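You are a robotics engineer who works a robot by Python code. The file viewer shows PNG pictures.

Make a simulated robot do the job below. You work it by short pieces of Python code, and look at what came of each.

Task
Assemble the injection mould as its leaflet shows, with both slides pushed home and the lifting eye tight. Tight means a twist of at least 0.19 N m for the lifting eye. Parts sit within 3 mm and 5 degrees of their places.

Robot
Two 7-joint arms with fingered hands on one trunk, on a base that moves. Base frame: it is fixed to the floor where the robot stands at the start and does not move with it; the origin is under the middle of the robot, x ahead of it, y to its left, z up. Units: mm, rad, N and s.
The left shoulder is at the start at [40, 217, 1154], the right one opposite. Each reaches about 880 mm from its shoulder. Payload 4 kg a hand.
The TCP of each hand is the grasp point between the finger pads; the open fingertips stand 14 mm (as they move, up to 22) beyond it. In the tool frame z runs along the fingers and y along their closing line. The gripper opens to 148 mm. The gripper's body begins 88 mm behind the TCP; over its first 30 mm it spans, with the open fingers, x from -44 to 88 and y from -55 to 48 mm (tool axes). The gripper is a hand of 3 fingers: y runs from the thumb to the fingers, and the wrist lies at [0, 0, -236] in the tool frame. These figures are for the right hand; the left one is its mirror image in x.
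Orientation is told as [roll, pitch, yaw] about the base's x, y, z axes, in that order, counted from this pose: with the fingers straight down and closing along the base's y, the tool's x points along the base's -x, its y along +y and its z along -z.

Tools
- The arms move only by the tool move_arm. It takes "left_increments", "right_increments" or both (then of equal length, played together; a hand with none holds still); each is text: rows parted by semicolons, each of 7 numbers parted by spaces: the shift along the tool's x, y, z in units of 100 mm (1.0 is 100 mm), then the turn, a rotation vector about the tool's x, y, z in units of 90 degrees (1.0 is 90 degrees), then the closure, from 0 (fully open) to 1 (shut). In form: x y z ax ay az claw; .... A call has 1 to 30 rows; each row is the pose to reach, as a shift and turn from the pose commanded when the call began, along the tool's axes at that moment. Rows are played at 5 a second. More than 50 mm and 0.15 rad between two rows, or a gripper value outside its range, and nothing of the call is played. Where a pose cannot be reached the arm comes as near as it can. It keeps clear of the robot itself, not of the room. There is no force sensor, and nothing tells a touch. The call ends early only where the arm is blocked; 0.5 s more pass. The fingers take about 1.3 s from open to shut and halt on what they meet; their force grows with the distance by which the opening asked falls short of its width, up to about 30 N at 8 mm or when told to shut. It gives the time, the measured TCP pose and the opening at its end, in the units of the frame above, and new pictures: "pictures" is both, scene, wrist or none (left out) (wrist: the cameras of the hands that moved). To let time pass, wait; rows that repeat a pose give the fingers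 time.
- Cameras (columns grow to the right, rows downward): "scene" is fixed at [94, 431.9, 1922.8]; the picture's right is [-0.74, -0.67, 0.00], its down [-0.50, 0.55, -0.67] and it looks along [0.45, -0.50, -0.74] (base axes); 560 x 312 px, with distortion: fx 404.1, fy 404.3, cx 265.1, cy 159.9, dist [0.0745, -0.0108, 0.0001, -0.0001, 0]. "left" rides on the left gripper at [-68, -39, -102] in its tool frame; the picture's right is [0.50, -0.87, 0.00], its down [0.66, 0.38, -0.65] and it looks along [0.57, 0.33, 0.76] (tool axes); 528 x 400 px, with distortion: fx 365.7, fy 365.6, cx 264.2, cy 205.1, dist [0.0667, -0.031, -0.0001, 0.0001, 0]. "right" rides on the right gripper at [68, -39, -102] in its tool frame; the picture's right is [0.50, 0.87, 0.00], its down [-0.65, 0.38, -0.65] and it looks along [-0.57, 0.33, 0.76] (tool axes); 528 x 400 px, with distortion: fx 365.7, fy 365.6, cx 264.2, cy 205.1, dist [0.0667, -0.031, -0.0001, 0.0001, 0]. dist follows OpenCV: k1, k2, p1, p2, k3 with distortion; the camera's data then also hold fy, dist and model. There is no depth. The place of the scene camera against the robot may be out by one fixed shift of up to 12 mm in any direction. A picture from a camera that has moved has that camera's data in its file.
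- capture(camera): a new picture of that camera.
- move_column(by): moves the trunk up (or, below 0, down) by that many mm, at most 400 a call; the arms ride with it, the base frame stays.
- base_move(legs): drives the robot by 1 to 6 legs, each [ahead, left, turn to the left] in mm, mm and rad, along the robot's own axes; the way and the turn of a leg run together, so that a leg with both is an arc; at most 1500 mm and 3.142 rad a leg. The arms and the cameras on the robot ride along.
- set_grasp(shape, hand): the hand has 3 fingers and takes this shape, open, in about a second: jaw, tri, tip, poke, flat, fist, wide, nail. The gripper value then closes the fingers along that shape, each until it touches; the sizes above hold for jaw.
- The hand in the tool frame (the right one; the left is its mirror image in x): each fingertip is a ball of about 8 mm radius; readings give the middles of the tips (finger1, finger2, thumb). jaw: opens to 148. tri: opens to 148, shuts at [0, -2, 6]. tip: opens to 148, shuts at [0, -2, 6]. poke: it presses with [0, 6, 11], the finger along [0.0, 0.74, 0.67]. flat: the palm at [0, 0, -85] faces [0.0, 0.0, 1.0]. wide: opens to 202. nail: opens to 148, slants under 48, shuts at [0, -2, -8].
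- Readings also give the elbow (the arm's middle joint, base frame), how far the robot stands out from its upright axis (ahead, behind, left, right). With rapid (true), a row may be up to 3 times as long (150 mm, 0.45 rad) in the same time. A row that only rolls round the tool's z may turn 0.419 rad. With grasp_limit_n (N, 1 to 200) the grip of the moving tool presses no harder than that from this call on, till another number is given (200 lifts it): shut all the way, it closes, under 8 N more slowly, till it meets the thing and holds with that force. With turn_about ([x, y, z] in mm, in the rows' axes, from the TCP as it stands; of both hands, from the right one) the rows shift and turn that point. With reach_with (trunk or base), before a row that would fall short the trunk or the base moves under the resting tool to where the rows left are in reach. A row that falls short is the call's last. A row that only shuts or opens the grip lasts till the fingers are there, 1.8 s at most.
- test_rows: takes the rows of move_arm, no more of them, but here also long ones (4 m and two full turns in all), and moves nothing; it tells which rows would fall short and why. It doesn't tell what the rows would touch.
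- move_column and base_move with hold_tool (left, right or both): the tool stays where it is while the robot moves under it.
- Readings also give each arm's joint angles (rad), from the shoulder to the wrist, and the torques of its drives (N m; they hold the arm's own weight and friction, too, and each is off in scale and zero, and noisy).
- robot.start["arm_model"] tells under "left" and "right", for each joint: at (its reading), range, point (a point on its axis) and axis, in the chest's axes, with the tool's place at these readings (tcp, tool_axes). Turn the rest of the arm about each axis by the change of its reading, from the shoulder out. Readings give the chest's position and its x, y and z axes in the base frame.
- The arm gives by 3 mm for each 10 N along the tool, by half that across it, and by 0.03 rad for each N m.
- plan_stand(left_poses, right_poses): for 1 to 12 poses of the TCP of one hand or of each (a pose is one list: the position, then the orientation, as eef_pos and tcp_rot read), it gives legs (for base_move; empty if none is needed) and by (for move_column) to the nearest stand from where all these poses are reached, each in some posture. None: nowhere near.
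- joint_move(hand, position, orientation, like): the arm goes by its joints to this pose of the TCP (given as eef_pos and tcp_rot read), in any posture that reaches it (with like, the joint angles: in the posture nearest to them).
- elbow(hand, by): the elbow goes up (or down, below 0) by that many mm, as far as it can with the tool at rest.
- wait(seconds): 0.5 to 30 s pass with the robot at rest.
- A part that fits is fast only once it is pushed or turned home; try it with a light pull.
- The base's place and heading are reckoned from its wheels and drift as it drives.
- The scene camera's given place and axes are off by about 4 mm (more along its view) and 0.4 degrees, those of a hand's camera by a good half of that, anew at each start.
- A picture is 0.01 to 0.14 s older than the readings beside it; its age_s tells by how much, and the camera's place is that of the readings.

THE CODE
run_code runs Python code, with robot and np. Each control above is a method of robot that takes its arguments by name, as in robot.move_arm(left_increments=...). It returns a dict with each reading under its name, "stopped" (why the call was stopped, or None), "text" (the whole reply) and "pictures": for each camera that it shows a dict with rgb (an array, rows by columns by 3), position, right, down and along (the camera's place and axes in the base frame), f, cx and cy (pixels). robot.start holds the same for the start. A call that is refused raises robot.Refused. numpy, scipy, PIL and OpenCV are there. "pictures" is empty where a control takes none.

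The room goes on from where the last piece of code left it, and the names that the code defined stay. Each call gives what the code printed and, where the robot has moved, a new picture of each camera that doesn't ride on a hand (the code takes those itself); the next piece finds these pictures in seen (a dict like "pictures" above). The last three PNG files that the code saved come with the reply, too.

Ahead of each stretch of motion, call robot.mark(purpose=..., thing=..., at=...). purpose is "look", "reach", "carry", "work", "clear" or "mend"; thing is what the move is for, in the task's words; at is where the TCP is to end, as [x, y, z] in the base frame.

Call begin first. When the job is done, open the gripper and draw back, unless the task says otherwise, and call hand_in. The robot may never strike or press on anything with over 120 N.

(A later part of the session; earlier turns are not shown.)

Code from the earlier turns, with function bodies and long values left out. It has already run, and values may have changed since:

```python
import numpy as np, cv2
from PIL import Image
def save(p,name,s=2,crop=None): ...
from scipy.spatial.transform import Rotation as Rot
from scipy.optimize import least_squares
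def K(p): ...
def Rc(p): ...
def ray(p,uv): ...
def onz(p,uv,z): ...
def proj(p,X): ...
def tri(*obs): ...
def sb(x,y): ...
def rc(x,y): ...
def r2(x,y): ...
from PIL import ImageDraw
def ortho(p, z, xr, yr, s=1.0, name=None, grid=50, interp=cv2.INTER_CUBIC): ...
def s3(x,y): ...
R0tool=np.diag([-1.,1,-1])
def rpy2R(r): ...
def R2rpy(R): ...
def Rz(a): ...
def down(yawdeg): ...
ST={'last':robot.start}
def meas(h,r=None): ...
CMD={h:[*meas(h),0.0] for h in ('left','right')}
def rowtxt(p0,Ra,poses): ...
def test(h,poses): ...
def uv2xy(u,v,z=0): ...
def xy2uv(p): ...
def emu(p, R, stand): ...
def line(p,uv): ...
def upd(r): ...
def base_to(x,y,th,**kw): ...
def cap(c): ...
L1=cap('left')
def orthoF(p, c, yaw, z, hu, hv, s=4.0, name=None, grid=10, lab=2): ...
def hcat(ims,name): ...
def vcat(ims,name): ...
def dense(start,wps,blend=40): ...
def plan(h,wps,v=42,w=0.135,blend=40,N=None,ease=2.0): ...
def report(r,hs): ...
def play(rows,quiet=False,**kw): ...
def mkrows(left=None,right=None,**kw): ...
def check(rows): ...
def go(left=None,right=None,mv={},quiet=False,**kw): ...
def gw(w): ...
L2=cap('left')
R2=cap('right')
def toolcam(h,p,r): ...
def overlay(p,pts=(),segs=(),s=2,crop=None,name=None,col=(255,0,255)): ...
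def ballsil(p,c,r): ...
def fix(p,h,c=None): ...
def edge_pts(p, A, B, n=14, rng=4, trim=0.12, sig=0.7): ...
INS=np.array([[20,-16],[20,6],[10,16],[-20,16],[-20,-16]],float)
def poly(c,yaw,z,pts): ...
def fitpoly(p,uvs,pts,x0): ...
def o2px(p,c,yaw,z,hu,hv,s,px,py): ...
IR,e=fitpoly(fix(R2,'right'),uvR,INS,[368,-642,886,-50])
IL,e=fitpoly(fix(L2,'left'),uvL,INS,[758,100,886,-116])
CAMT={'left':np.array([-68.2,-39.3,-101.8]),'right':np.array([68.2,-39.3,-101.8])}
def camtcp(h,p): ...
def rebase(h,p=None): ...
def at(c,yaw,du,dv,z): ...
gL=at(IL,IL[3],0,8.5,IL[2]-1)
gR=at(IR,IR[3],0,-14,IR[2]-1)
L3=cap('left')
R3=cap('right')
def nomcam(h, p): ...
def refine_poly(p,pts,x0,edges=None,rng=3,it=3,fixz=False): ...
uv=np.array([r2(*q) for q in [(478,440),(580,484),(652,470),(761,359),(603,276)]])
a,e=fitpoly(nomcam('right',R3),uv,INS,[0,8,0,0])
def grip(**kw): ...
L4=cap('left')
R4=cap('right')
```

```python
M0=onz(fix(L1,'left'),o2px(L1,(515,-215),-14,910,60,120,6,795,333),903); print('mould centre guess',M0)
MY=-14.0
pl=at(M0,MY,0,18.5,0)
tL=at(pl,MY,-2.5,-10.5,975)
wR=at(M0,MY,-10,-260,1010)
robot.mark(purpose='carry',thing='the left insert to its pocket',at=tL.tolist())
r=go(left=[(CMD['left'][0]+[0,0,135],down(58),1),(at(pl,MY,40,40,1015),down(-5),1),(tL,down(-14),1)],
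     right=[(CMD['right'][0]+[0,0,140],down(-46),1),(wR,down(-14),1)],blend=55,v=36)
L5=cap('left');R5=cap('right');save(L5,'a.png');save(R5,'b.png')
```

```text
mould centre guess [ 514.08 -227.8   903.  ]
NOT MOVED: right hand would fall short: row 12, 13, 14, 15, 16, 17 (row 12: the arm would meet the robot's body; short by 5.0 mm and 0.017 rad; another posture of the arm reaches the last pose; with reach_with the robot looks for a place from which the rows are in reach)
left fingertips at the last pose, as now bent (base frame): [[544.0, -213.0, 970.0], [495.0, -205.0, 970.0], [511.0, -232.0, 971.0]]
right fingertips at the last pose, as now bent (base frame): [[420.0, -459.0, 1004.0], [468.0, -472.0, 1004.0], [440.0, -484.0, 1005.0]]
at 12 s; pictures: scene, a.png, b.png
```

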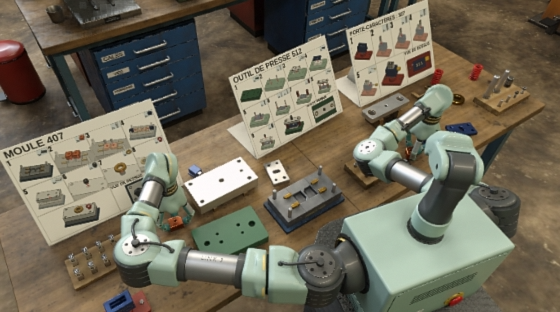

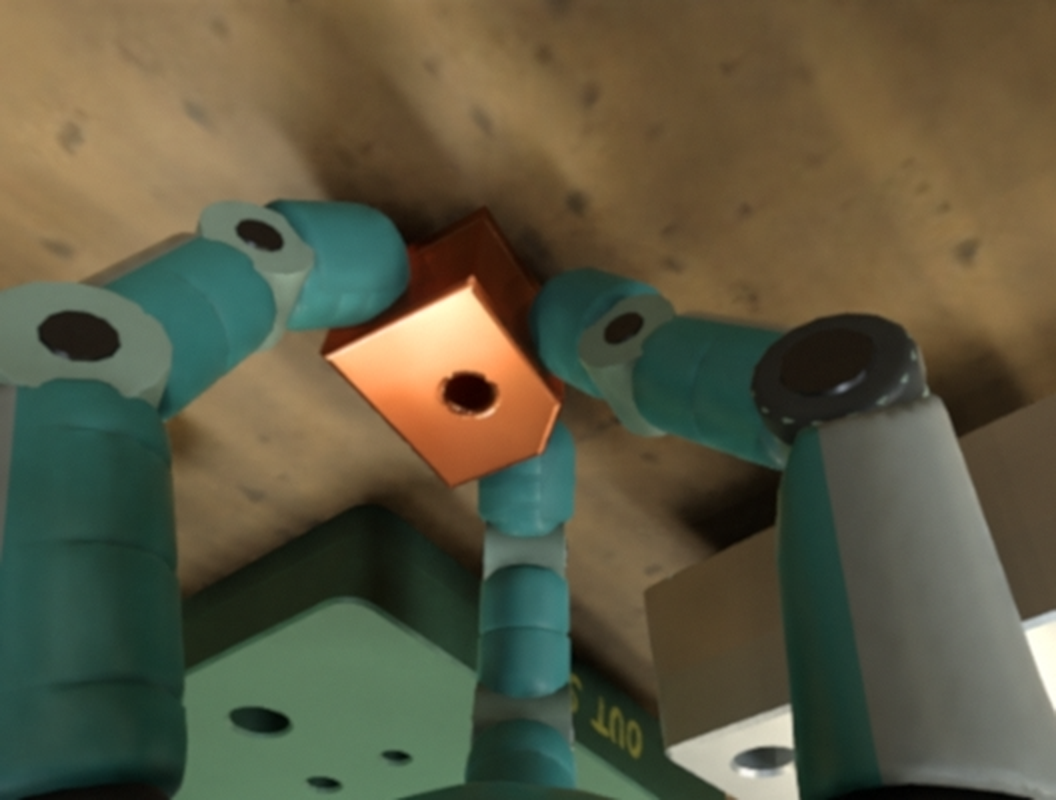

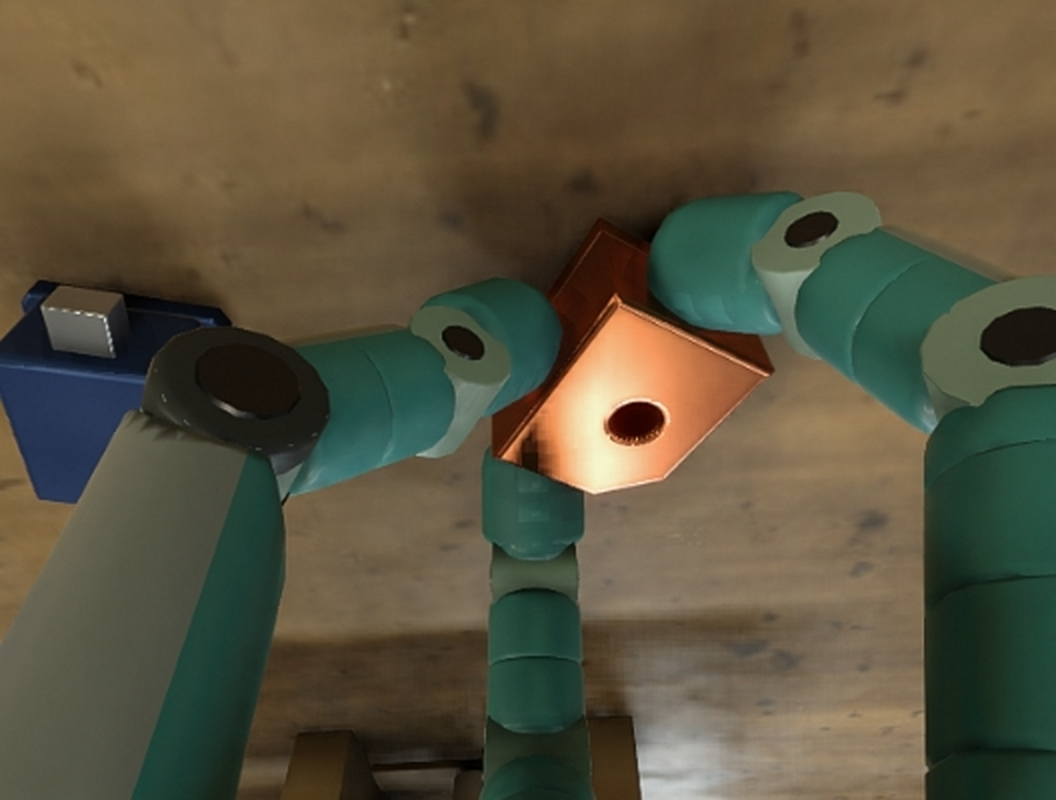

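```python
r=ST['last'];print(r['right_elbow'],r['left_elbow'],r['chest position'])
AM=robot.start['arm_model']
def fk(h,q,r=None,chest=None):
    r=r or ST['last']; m=AM[h]; R=np.eye(3);t=np.zeros(3);pts=[]
    for i in range(7):
        a=np.array(m['axis'][i],float);a/=np.linalg.norm(a);p=np.array(m['point'][i],float)
        pts.append(R@p+t); Q=Rot.from_rotvec(a*(q[i]-m['at'][i])).as_matrix()
        t=R@(p-Q@p)+t; R=R@Q
    C=np.array(r['chest axes'],float).T; c=np.array(r['chest position'],float)
    if chest is not None: C,c=chest
    return C@(R@np.array(m['tcp'])+t)+c, C@R@np.array(m['tool_axes'],float).T, np.array(pts)@C.T+c
for h in CMD:
    p,R,pts=fk(h,r[h+'_joint angles']);print(p,meas(h,r)[0],np.degrees(R2rpy(R)),pts[3])
def ik(h,p,R,q0,ez=None,chest=None):
    rg=np.array(AM[h]['range'])
    def f(q):
        a,B,pts=fk(h,q,chest=chest); o=[*(a-p),*(300*Rot.from_matrix(B@R.T).as_rotvec()),*(0.05*(q-q0))]
        if ez is not None:o.append(0.3*(pts[3][2]-ez))
        return o
    s=least_squares(f,np.clip(q0,rg[:,0]+1e-3,rg[:,1]-1e-3),bounds=(rg[:,0],rg[:,1])); return s.x,np.abs(s.fun[:6]).max(),fk(h,s.x,chest=chest)[2][3]
q0=np.array(r['right_joint angles'])
for name,p in (('now',meas('right')[0]),('lift',meas('right')[0]+[0,0,100]),('wait',wR),('mould',at(M0,MY,0,-32,925))):
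    for ez in (1000,1100,1200,1300,1400,1450):
        q,e,el=ik('right',p,down(-14 if name in('wait','mould') else -50),q0,ez); print(name,ez,q,round(e,1),el.round())
```

```text
[401.3, -396.4, 1023.7] [563.2, 294.3, 1151.0] [137.0, -96.1, 1152.1]
[758.63  96.34 882.72] [761.6  92.8 880.4] [-0.16  0.2  63.24] [ 565.    296.35 1150.84]
[ 353.42 -650.4   885.17] [ 356.4 -653.7  883.2] [  0.    -0.22 -50.48] [ 402.4 -392.2 1024.4]
now 1000 [ 1.09 -0.22  1.02  1.8   0.71  2.84 -0.64] 0.0 [ 389. -403. 1000.]
now 1100 [ 1.41 -0.33  1.47  1.8   1.03  2.03 -0.16] 0.0 [ 425. -383. 1100.]
now 1200 [ 1.73 -0.29  1.9   1.8   1.04  1.5   0.07] 0.0 [ 423. -395. 1200.]
now 1300 [ 2.04 -0.1   2.36  1.8   0.89  0.95  0.39] 0.0 [ 377. -442. 1300.]
now 1400 [2.17 0.05 2.57 1.81 0.67 0.71 0.65] 4.4 [ 336. -476. 1339.]
now 1450 [2.19 0.05 2.57 1.82 0.67 0.7  0.65] 7.7 [ 334. -475. 1343.]
lift 1000 [ 1.33 -0.24  1.04  1.8   0.42  2.86 -0.78] 6.8 [ 414. -409. 1081.]
lift 1100 [ 1.38 -0.25  1.1   1.78  0.49  2.73 -0.67] 0.0 [ 418. -408. 1100.]
lift 1200 [ 1.7  -0.33  1.53  1.78  0.78  1.99 -0.14] 0.0 [ 426. -384. 1200.]
lift 1300 [ 2.02 -0.27  1.98  1.78  0.76  1.46  0.2 ] 0.0 [ 396. -389. 1300.]
lift 1400 [2.38 0.02 2.54 1.78 0.34 0.9  0.82] 0.0 [ 300. -448. 1400.]
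lift 1450 [2.4  0.05 2.57 1.79 0.3  0.87 0.87] 2.2 [ 291. -452. 1406.]
wait 1000 [ 1.48 -0.4   1.17  1.58  0.33  2.86 -1.12] 110.9 [ 433. -356. 1134.]
wait 1100 [ 1.53 -0.4   1.21  1.57  0.29  2.86 -1.12] 107.5 [ 434. -357. 1148.]
wait 1200 [ 1.57 -0.4   1.25  1.55  0.25  2.86 -1.11] 104.0 [ 434. -357. 1162.]
wait 1300 [ 1.61 -0.4   1.29  1.54  0.22  2.86 -1.11] 100.5 [ 433. -357. 1174.]
wait 1400 [ 1.65 -0.4   1.33  1.52  0.19  2.86 -1.1 ] 97.0 [ 432. -357. 1187.]
wait 1450 [ 2.43 -0.4   2.57  1.89  0.56  1.19  0.16] 27.8 [ 346. -300. 1396.]
mould 1000 [ 1.05  0.08 -1.04  1.87  2.86  2.86  1.51] 38.2 [ 359. -454.  983.]
mould 1100 [ 1.07  0.07 -1.05  1.85  2.86  2.86  1.51] 37.8 [ 363. -452.  989.]
mould 1200 [ 1.08  0.06 -1.06  1.84  2.86  2.86  1.51] 38.7 [ 367. -450.  995.]
mould 1300 [ 1.1   0.05 -1.07  1.82  2.86  2.86  1.51] 39.5 [ 371. -448. 1001.]
mould 1400 [ 1.12  0.04 -1.09  1.8   2.86  2.86  1.51] 42.7 [ 375. -446. 1007.]
mould 1450 [ 1.61 -0.4   2.57  0.03 -0.23  2.44  0.81] 134.0 [ 435. -346. 1140.]
at 12 s; pictures: none, as the robot has not moved
```

```python
qo=np.array([1.8,0.8,-1.6,1.7,-2.0,2.1,1.5])
for name,p,y in (('wait',wR,-14),('mould',at(M0,MY,0,-32,925),-14),('mould',at(M0,MY,0,-32,925),76),('mould',at(M0,MY,0,-32,925),-104),('slide',np.array([335,-725,880.]),-14),('pins',np.array([420,-430,900.]),-14)):
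    for ez in (1150,1250,1330):
        q,e,el=ik('right',p,down(y),qo,ez); print(name,y,ez,q,round(e,1),el.round())
pa=meas('right')[0]+[0,0,110]
qa,e,el=ik('right',pa,down(-50),q0,1120); qb,e,el=ik('right',wR,down(-14),qo,1280)
for t in np.linspace(0,1,11):
    p,R,pts=fk('right',qa+(qb-qa)*t); print(round(t,1),'tcp uv',xy2uv(p).round(),'z axis',R[:,2],'elbow',xy2uv(pts[3]).round(),'wrist',xy2uv(pts[5]).round())
```

```text
wait -14 1150 [ 1.52  0.73 -1.18  1.94 -2.43  2.47  1.61] 0.0 [ 230. -634. 1150.]
wait -14 1250 [ 1.93  0.76 -1.77  1.94 -1.89  1.85  1.91] 0.0 [ 207. -630. 1250.]
wait -14 1330 [ 2.24  0.65 -2.23  1.94 -1.54  1.44  1.97] 0.0 [ 203. -596. 1330.]
mould -14 1150 [ 1.56  0.2  -1.53  1.86 -2.22  1.97  2.37] 0.0 [ 377. -506. 1150.]
mould -14 1250 [ 1.87  0.15 -1.9   1.86 -1.78  1.45  2.55] 0.0 [ 373. -488. 1250.]
mould -14 1330 [ 2.13  0.01 -2.23  1.86 -1.36  1.01  2.55] 0.0 [ 366. -431. 1330.]
mould 76 1150 [ 1.56  0.2  -1.53  1.86 -2.22  1.97  0.8 ] 0.0 [ 377. -506. 1150.]
mould 76 1250 [ 1.87  0.15 -1.9   1.86 -1.78  1.45  0.98] 0.0 [ 373. -488. 1250.]
mould 76 1330 [ 2.13  0.01 -2.23  1.86 -1.36  1.01  0.98] 0.0 [ 366. -431. 1330.]
mould -104 1150 [ 1.34  0.11 -1.14  1.57 -2.86  2.76  3.  ] 46.2 [ 385. -477. 1080.]
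mould -104 1250 [ 1.36  0.1  -1.16  1.56 -2.86  2.77  3.  ] 47.9 [ 389. -474. 1089.]
mould -104 1330 [ 1.38  0.09 -1.17  1.55 -2.86  2.78  3.  ] 49.0 [ 392. -471. 1097.]
slide -14 1150 [ 1.57  1.2  -1.69  1.58 -2.11  1.74  1.19] 0.0 [  63. -670. 1150.]
slide -14 1250 [ 2.13  1.05 -2.57  1.58 -1.63  1.28  1.31] 0.5 [  92. -660. 1237.]
slide -14 1330 [ 2.13  1.04 -2.57  1.58 -1.63  1.29  1.31] 3.3 [  94. -659. 1239.]
pins -14 1150 [ 1.56  0.73 -1.62  2.13 -2.19  1.84  2.16] 0.0 [ 230. -634. 1150.]
pins -14 1250 [ 1.94  0.64 -2.13  2.13 -1.86  1.34  2.35] 0.0 [ 242. -613. 1250.]
pins -14 1330 [ 2.19  0.44 -2.52  2.13 -1.56  0.9   2.42] 0.0 [ 266. -559. 1330.]
0.0 tcp uv [ 504. -548.  993.] z axis [ 0.  0. -1.] elbow [ 507. -291. 1120.] wrist [ 504. -548. 1229.]
0.1 tcp uv [ 420. -595. 1116.] z axis [-0.29 -0.22 -0.93] elbow [ 506. -322. 1150.] wrist [ 474. -529. 1335.]
0.2 tcp uv [ 329. -579. 1236.] z axis [-0.57 -0.28 -0.77] elbow [ 501. -351. 1178.] wrist [ 444. -483. 1417.]
0.3 tcp uv [ 254. -503. 1328.] z axis [-0.78 -0.17 -0.6 ] elbow [ 492. -377. 1203.] wrist [ 422. -421. 1471.]
0.4 tcp uv [ 214. -390. 1375.] z axis [-0.86  0.06 -0.5 ] elbow [ 479. -402. 1226.] wrist [ 415. -355. 1494.]
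0.5 tcp uv [ 222. -271. 1371.] z axis [-0.8   0.32 -0.51] elbow [ 465. -426. 1245.] wrist [ 424. -298. 1490.]
0.6 tcp uv [ 275. -181. 1323.] z axis [-0.63  0.5  -0.6 ] elbow [ 447. -451. 1260.] wrist [ 448. -259. 1463.]
0.7 tcp uv [ 356. -145. 1247.] z axis [-0.4   0.54 -0.74] elbow [ 427. -476. 1271.] wrist [ 480. -246. 1420.]
0.8 tcp uv [ 442. -168. 1161.] z axis [-0.19  0.45 -0.87] elbow [ 404. -501. 1278.] wrist [ 512. -260. 1367.]
0.9 tcp uv [ 510. -246. 1080.] z axis [-0.05  0.25 -0.97] elbow [ 378. -527. 1281.] wrist [ 536. -299. 1308.]
1.0 tcp uv [ 544. -357. 1010.] z axis [ 0.  0. -1.] elbow [ 348. -553. 1280.] wrist [ 544. -357. 1246.]
at 12 s; pictures: none, as the robot has not moved
```

```python
r=go(left=[(CMD['left'][0]+[0,0,135],down(58),1),(at(pl,MY,40,40,1015),down(-5),1),(tL,down(-14),1)],
     right=[(CMD['right'][0]+[0,0,90],down(-50),1),(np.array([385,-680,1050.]),down(-40),1)],blend=55,v=36)
L5=cap('left');R5=cap('right');save(L5,'a.png');save(R5,'b.png')
```

```text
left pos [ 513.4 -221.   975.1] rpy [  0.11   0.11 -13.87] err [-0.19 -1.56  0.1 ] [0.14 0.08 0.13] w 28.6
   tips [[-28.0, 16.1, 5.2], [21.9, 12.4, 4.3], [0.1, -10.4, 4.0]] q [1.751, 0.429, -1.587, 2.065, -2.0, 1.876, -0.311] tq [16.95, 0.71, 7.63, -1.83, -0.17, -0.04, 0.13]
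right pos [ 385.3 -682.5 1049.6] rpy [ -0.06   0.06 -39.88] err [ 0.3 -2.5 -0.4] [-0.01  0.08  0.12] w 24.0
   tips [[26.3, 14.0, 5.2], [-24.2, 12.6, 5.1], [-0.4, -4.9, 2.8]] q [1.637, -0.234, 1.223, 1.564, 0.52, 2.503, -0.543] tq [25.02, -2.26, -9.57, -0.22, -0.23, 0.02, 0.04]
t 16.6 stopped None
at 17 s; pictures: scene, a.png, b.png
```

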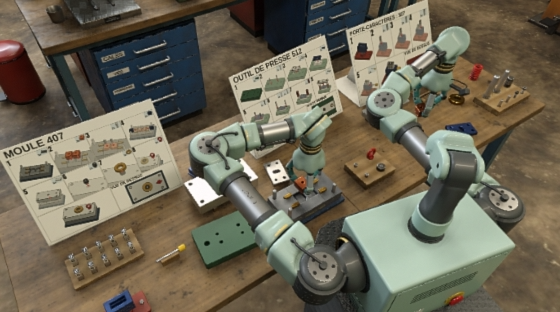

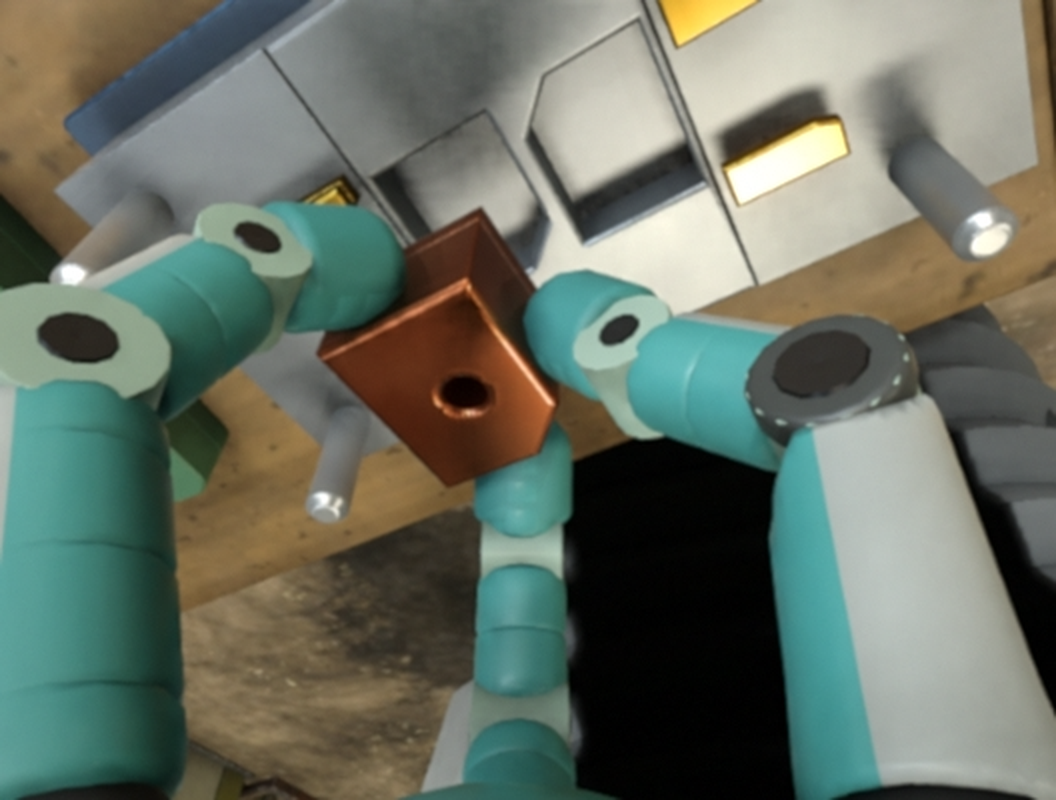

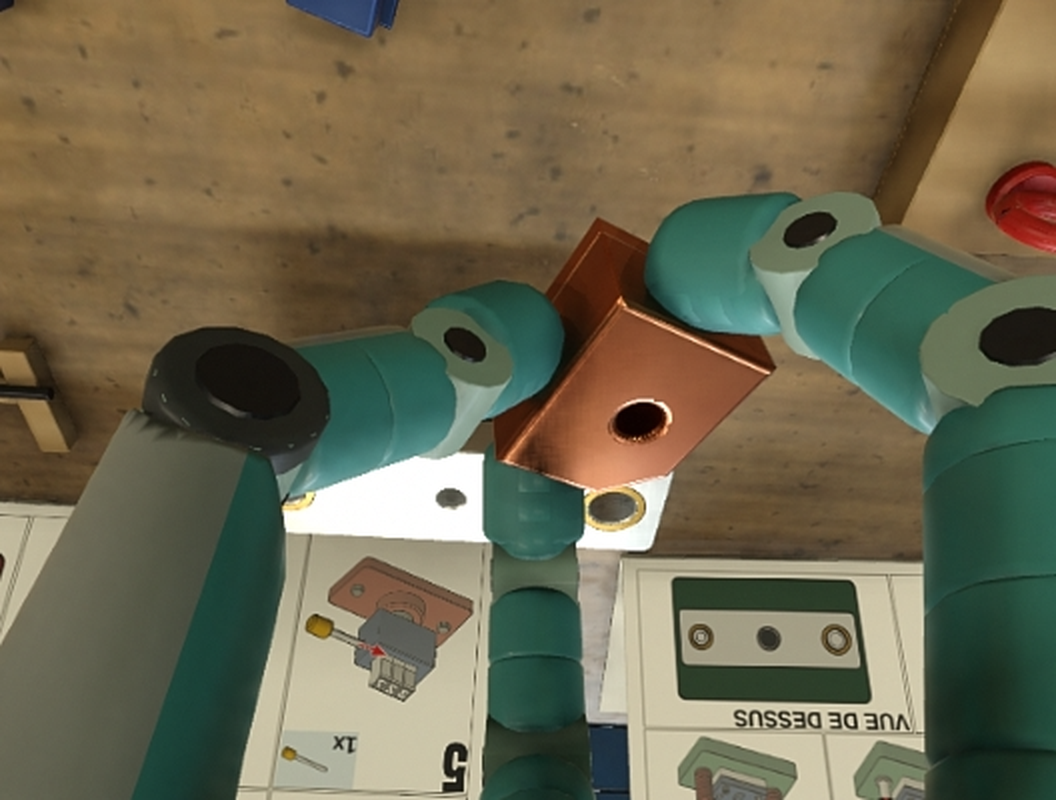

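```python
def zoom(p,crop,s,name=None,step=10,gamma=1.0):
    a=np.asarray(p['rgb']).astype(float)
    a=(255*(a/255)**gamma).astype(np.uint8)
    im=Image.fromarray(a).crop(crop); im=im.resize((im.width*s,im.height*s),Image.BICUBIC); d=ImageDraw.Draw(im)
    for x in range(-(-crop[0]//step)*step,crop[2],step):
        X=(x-crop[0]+.5)*s; d.line([(X,0),(X,6)],fill=(255,255,0)); d.text((X-8,7),str(x),fill=(255,255,0))
    for y in range(-(-crop[1]//step)*step,crop[3],step):
        Y=(y-crop[1]+.5)*s; d.line([(0,Y),(6,Y)],fill=(255,255,0)); d.text((8,Y-5),str(y),fill=(255,255,0))
    if name: im.save(name)
    return im
def zp(crop,s): return lambda x,y:(crop[0]+(x+.5)/s-.5,crop[1]+(y+.5)/s-.5)
zoom(L5,(150,90,300,250),8,'a.png',gamma=.8); zoom(R5,(235,95,400,255),8,'b.png',gamma=.8)
vcat([orthoF(fix(L5,'left'),M0,-14,903,60,115,6.5),orthoF(fix(L1,'left'),M0,-14,903,60,115,6.5)],'c.png')
```

```text
at 17 s; pictures: a.png, b.png, c.png
```

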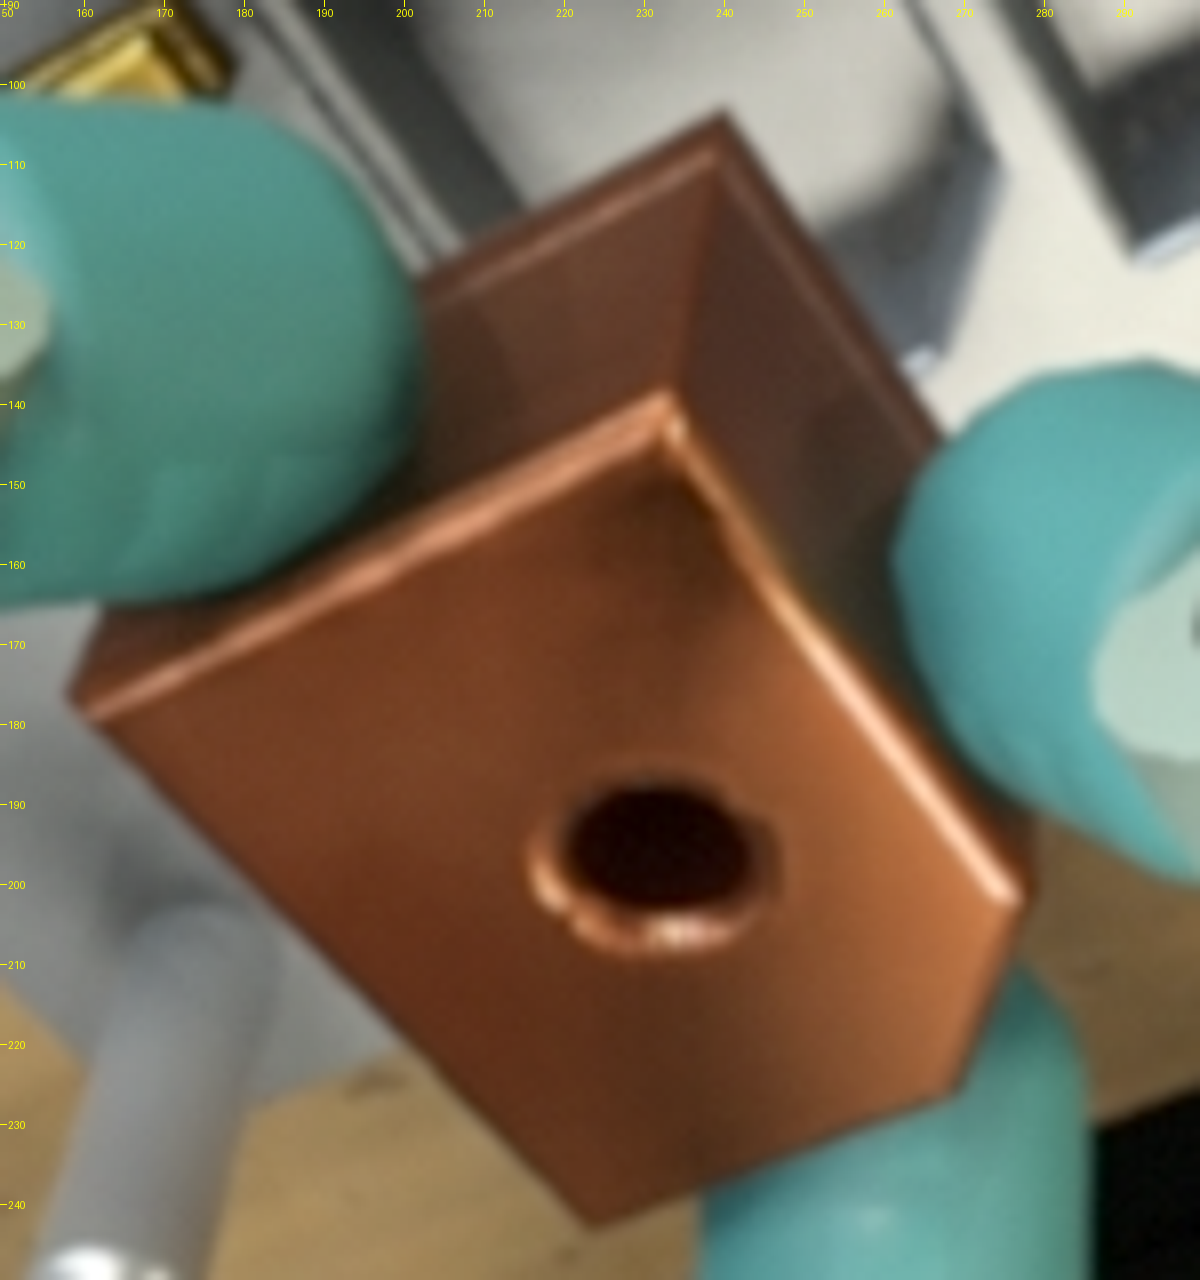

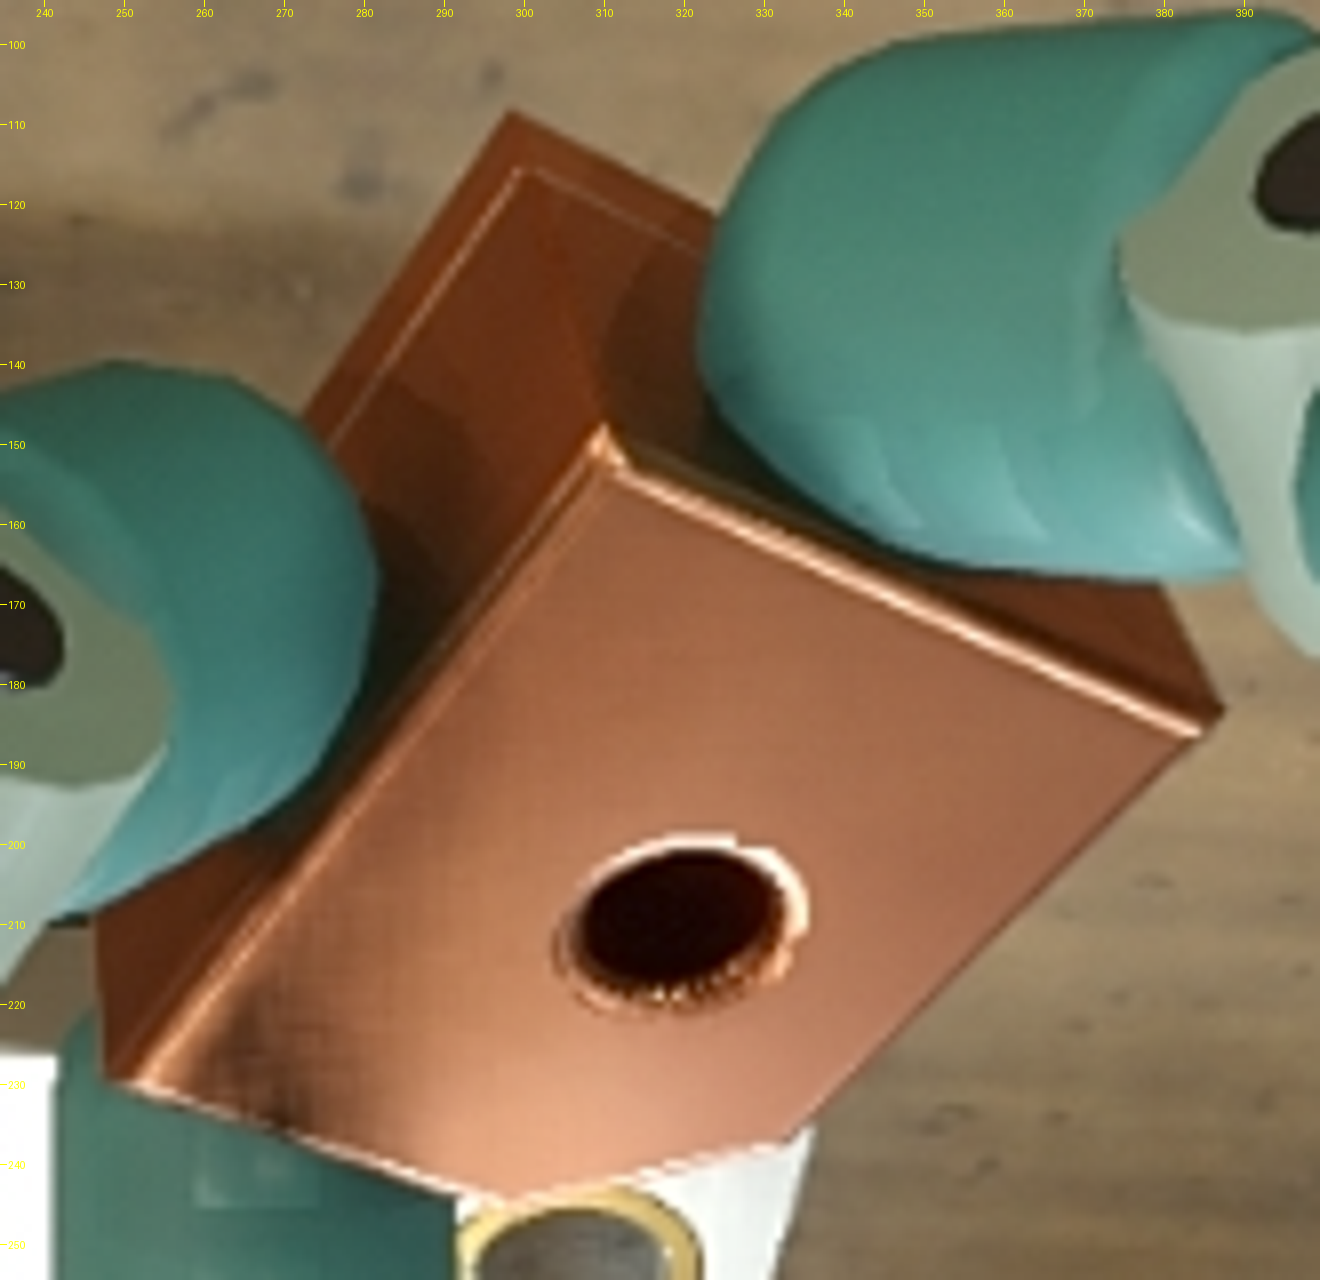

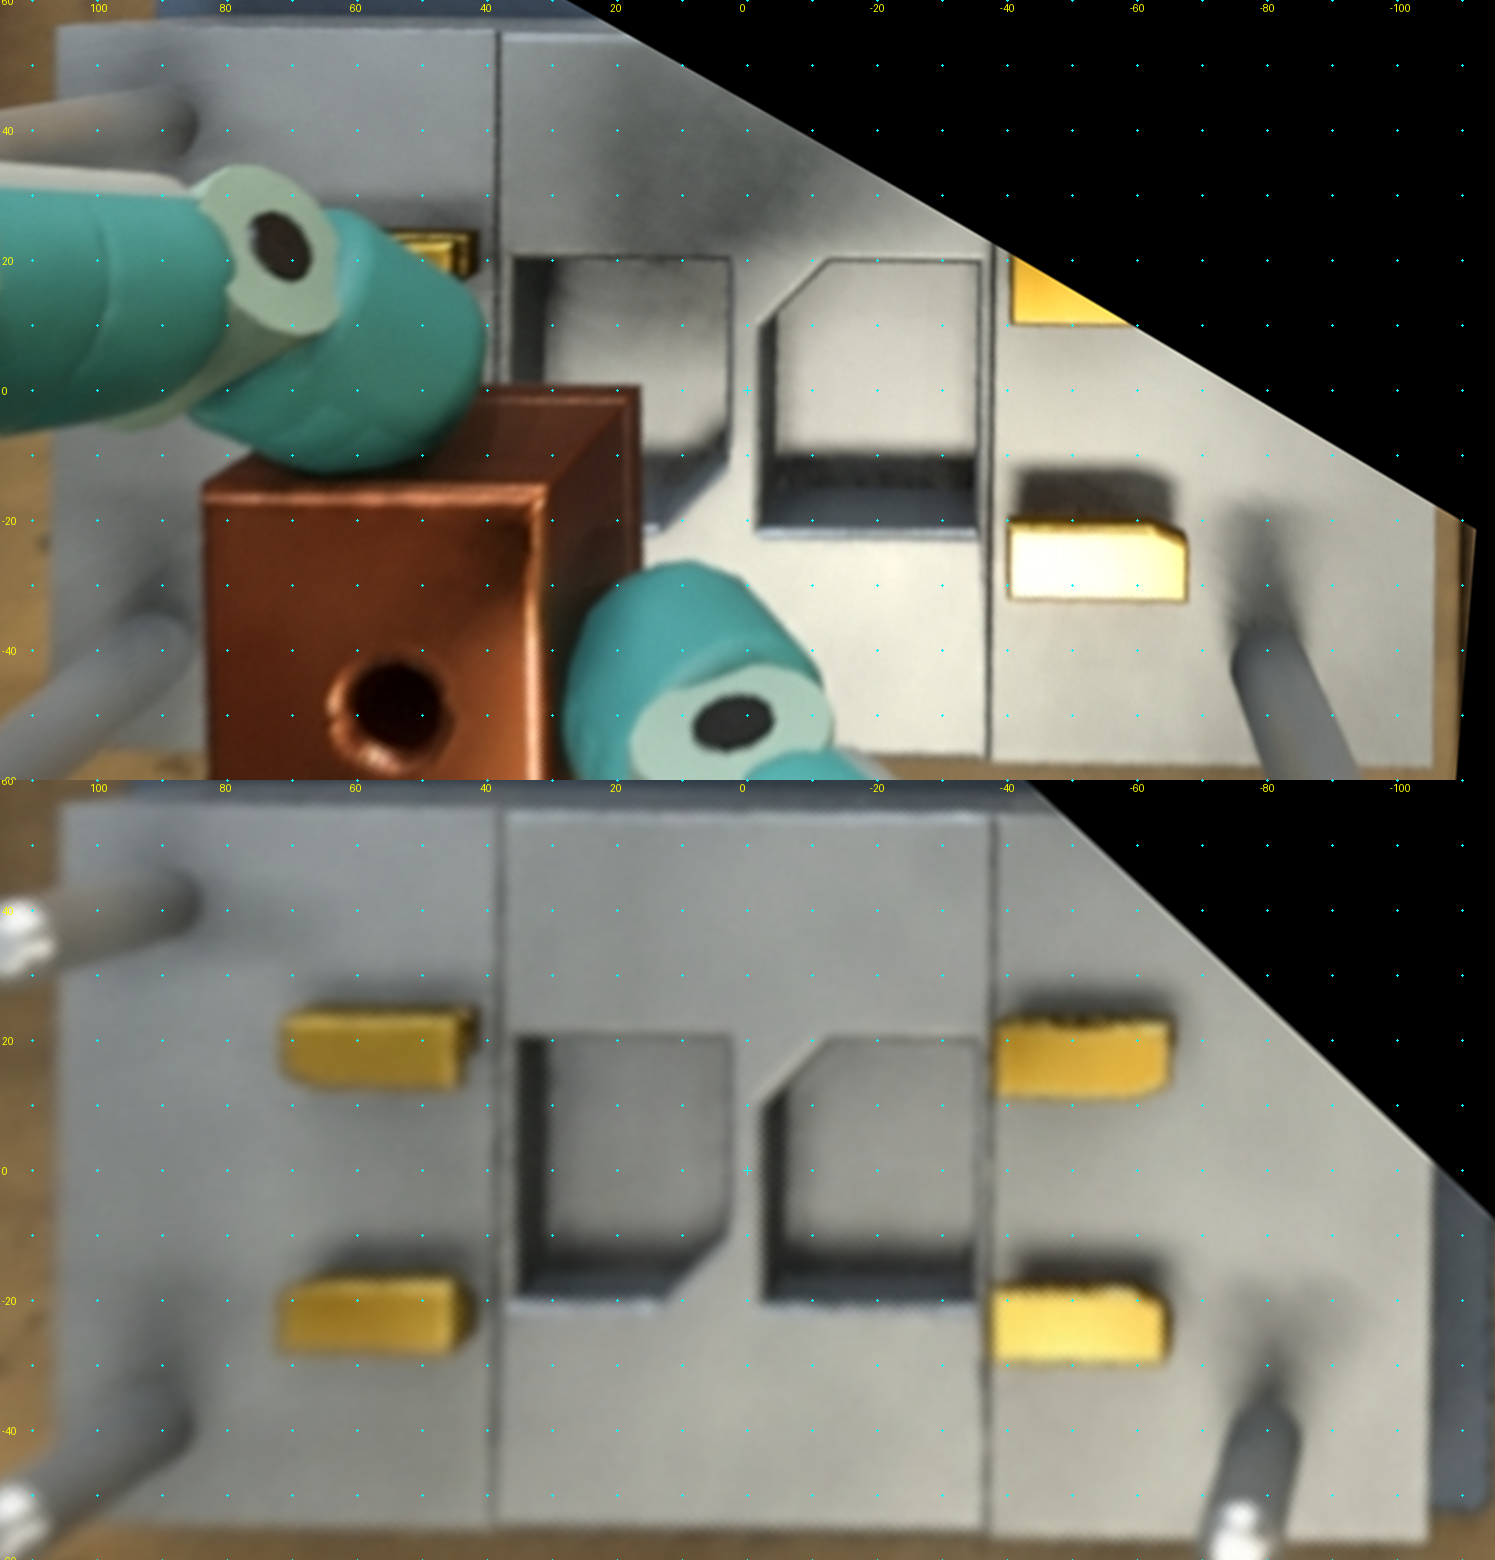

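```python
zoom(L3,(150,90,300,250),8,'a.png',gamma=.8); zoom(R3,(235,95,400,255),8,'b.png',gamma=.8)
```

```text
at 17 s; pictures: a.png, b.png
```

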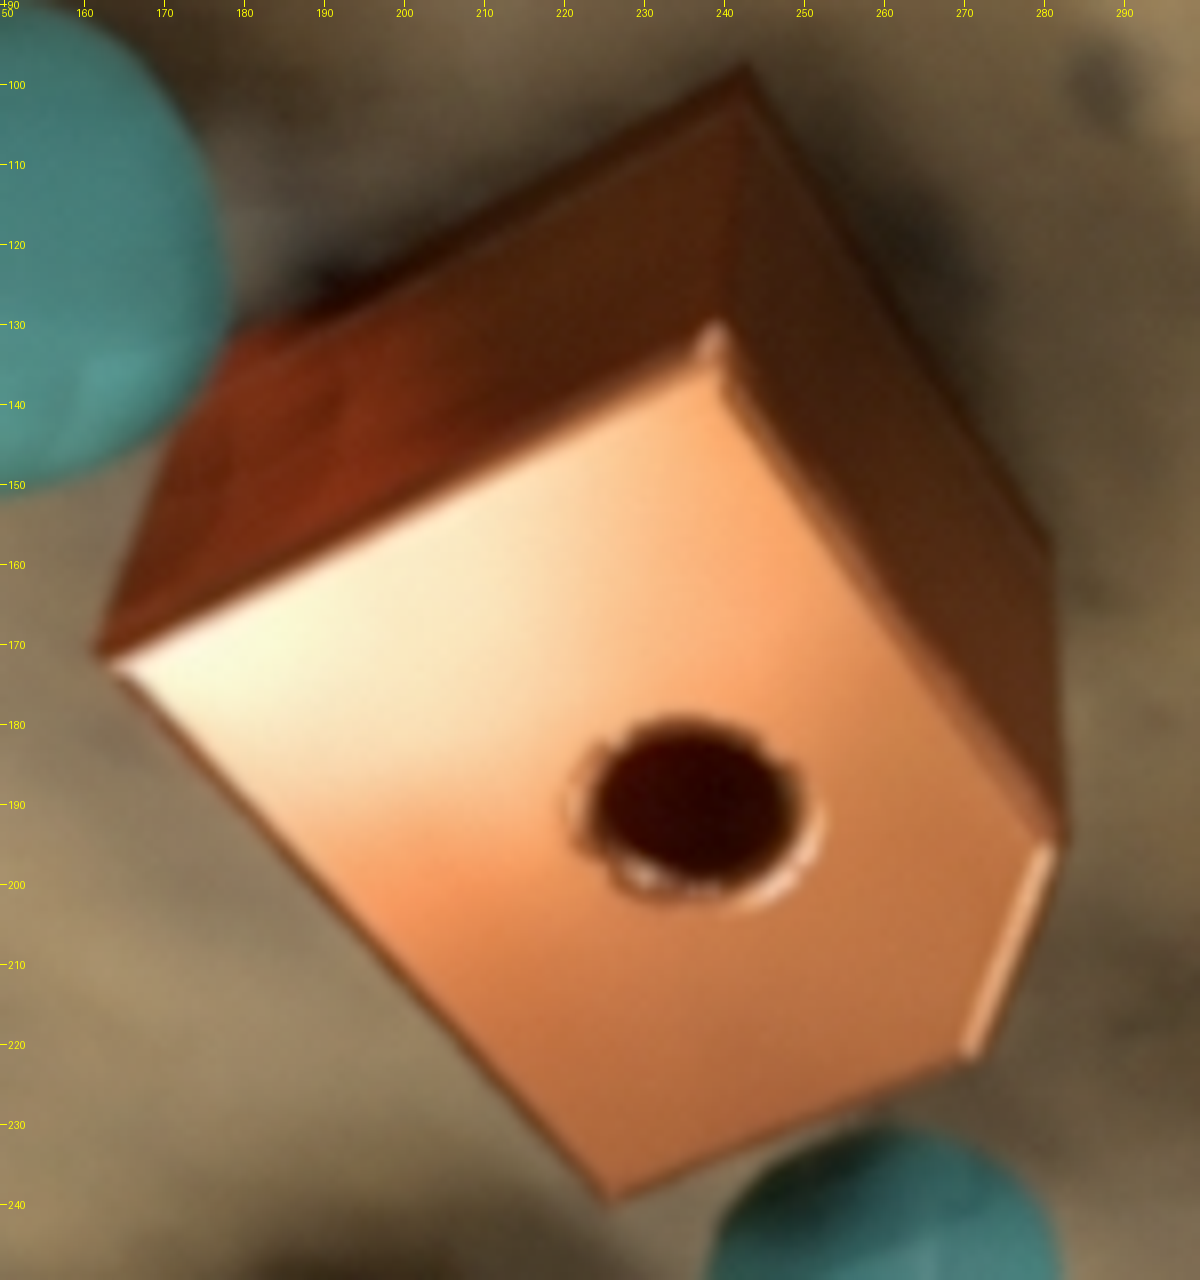

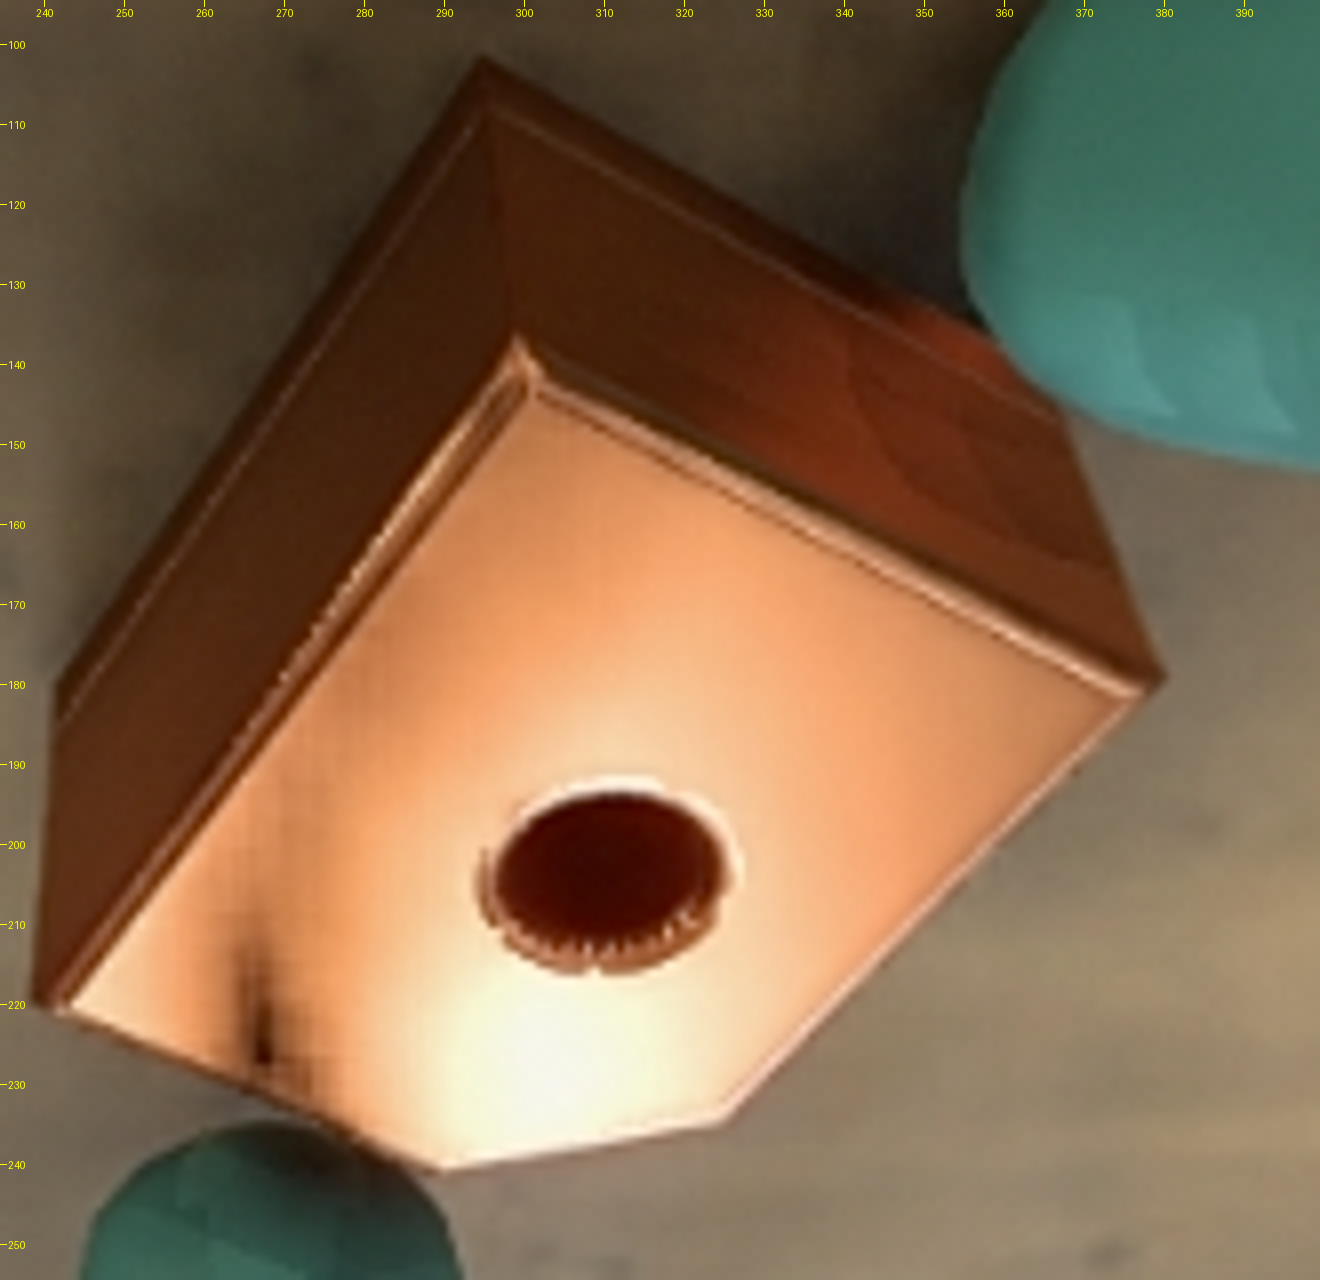

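```python
zl=zp((150,90),8); zr=zp((235,95),8)
# bevel-foot corners (z=-1) and bottom corner
obsL3=[((-20,16,-1),zl(717,320)),((-20,-16,-1),zl(89,655)),((20,-16,-1),zl(608,1209)),((20,6,-1),zl(979,1064)),((10,16,-1),zl(1072,838)),('b',zl(747,62))]
obsL5=[((-20,16,-1),zl(668,388)),((-20,-16,-1),zl(64,694)),((20,-16,-1),zl(594,1232)),((20,6,-1),zl(959,1097)),((10,16,-1),zl(1033,886)),('b',zl(724,103))]
obsR3=[((-20,-16,-1),zr(516,335)),((-20,16,-1),zr(1168,676)),((20,-16,-1),zr(31,1005)),((20,6,-1),zr(440,1178)),((10,16,-1),zr(728,1127)),('b',zr(482,56))]
obsR5=[((-20,-16,-1),zr(602,424)),((-20,16,-1),zr(1226,710)),((20,-16,-1),zr(104,1076)),((20,6,-1),zr(515,1208)),((10,16,-1),zr(795,1143)),('b',zr(511,107))]
def pose6(x,yaw0): return Rot.from_rotvec(np.radians(x[3:6])).as_matrix()@Rz(np.radians(yaw0)),np.array(x[:3])
def fit6(cam,obs,yaw0,x0=(0,10,0,0,0,0)):
    X=np.array([o[0] for o in obs],float);uv=np.array([o[1] for o in obs])
    def f(x):
        R,t=pose6(x,yaw0); return (proj(cam,X@R.T+t)-uv).ravel()
    s=least_squares(f,x0); return s.x,np.abs(s.fun).max()
def wb(obs,sy,H=24,ins=0.5): return [((-20+ins,sy*(16-ins),-H),u) if isinstance(x,str) else (x,u) for x,u in obs]
for H,ins in ((24,0),(24,.5),(24,1),(25,.5),(26,1),(22,0)):
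    print(H,ins)
    for nm,h,p,o,sy,y0 in (('L3','left',L3,obsL3,1,180),('R3','right',R3,obsR3,-1,0),('L5','left',L5,obsL5,1,180),('R5','right',R5,obsR5,-1,0)):
        print('  ',nm,*fit6(nomcam(h,p),wb(o,sy,H,ins),y0))
```

```text
24 0
   L3 [ 3.68  9.3   3.   -0.47  0.08 -0.23] 0.8538155437080945
   R3 [-1.44 13.47  3.    0.37  0.13  0.07] 0.6617379645775401
   L5 [ 2.52 11.75  3.27 -3.79 -0.2   0.96] 0.7296252510067802
   R5 [-0.95 17.7   3.45 -5.24  0.61  0.63] 1.0129764033630977
24 0.5
   L3 [ 4.17  8.92  3.73 -1.04 -0.46 -0.27] 1.244308477366829
   R3 [-1.91 13.05  3.72 -0.16  0.73  0.14] 1.3519532487154748
   L5 [ 3.02 11.35  3.99 -4.29 -0.68  0.91] 1.3860324410074583
   R5 [-1.42 17.25  4.14 -5.64  1.07  0.69] 1.5313201322249625
24 1
   L3 [ 4.65  8.54  4.45 -1.6  -0.98 -0.3 ] 1.9319429043504641
   R3 [-2.36 12.65  4.41 -0.67  1.3   0.21] 2.068956168842547
   L5 [ 3.51 10.96  4.7  -4.77 -1.14  0.86] 2.0999222338989796
   R5 [-1.88 16.82  4.81 -6.03  1.52  0.76] 2.2975217017748264
25 0.5
   L3 [ 3.84  9.17  3.25 -0.74 -0.08 -0.24] 0.9498755117837163
   R3 [-1.59 13.33  3.24  0.14  0.33  0.09] 0.8477365946781532
   L5 [ 2.64 11.65  3.45 -3.92 -0.34  0.94] 0.8389669605435301
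   R5 [-1.03 17.63  3.57 -5.32  0.72  0.63] 1.0409845060630687
26 1
   L3 [ 3.99  9.05  3.48 -1.   -0.24 -0.25] 1.0418620607783282
   R3 [-1.73 13.21  3.46 -0.09  0.51  0.12] 1.0182299338760146
   L5 [ 2.76 11.56  3.62 -4.05 -0.47  0.92] 0.9729067294122586
   R5 [-1.1  17.56  3.68 -5.39  0.82  0.64] 1.0670397595827126
22 0
   L3 [ 4.36  8.78  4.   -1.07 -0.65 -0.28] 1.598946980668785
   R3 [-2.09 12.89  3.98 -0.21  0.91  0.15] 1.7412641930099113
   L5 [ 3.3  11.13  4.38 -4.49 -0.85  0.9 ] 1.8669339525918218
   R5 [-1.74 16.94  4.6  -5.83  1.29  0.75] 2.148476460235514
at 17 s; pictures: none, as the robot has not moved
```

```python
MY=-14.55; M=at(M0,-14,-0.4,0,905)
def handpose(Rdes,tdes,Roh,toh):
    Rh=Rdes@Roh.T; return np.array(tdes)-Rh@toh, Rh@R0tool
xL=np.array([2.7,11.9,3.0,-3.5,-0.2,1.0]); RoL,toL=pose6(xL,180)
rebase('left',L5)
p,R=handpose(Rz(np.radians(MY+180)),at(M,MY,0,19,905+24+5),RoL,toL)
robot.mark(purpose='carry',thing='the left insert into its pocket',at=(p-[0,0,13]).tolist())
r=go(left=[(p,R,1)],v=15)
L6=cap('left');save(L6,'a.png'); zoom(L6,(150,70,330,250),7,'b.png',gamma=.8)
orthoF(fix(L6,'left'),M,MY,905,60,115,6.5,'c.png')
print(camtcp('left',L6))
```

```text
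left pos [ 515.4 -220.5  930.5] rpy [  3.38   0.   -15.53] err [ 2.69 -0.65  0.21] [-0.18 -0.19  0.02] w 27.8
   tips [[-26.6, 15.5, 5.0], [21.9, 12.4, 4.3], [0.1, -10.4, 4.0]] q [1.696, 0.389, -1.67, 2.051, -2.068, 1.852, -0.305] tq [16.5, 1.16, 7.51, -0.5, -0.17, 0.04, 0.06]
t 18.3 stopped None
[ 512.5  -220.26  931.39]
at 18 s; pictures: scene, a.png, b.png, c.png
```

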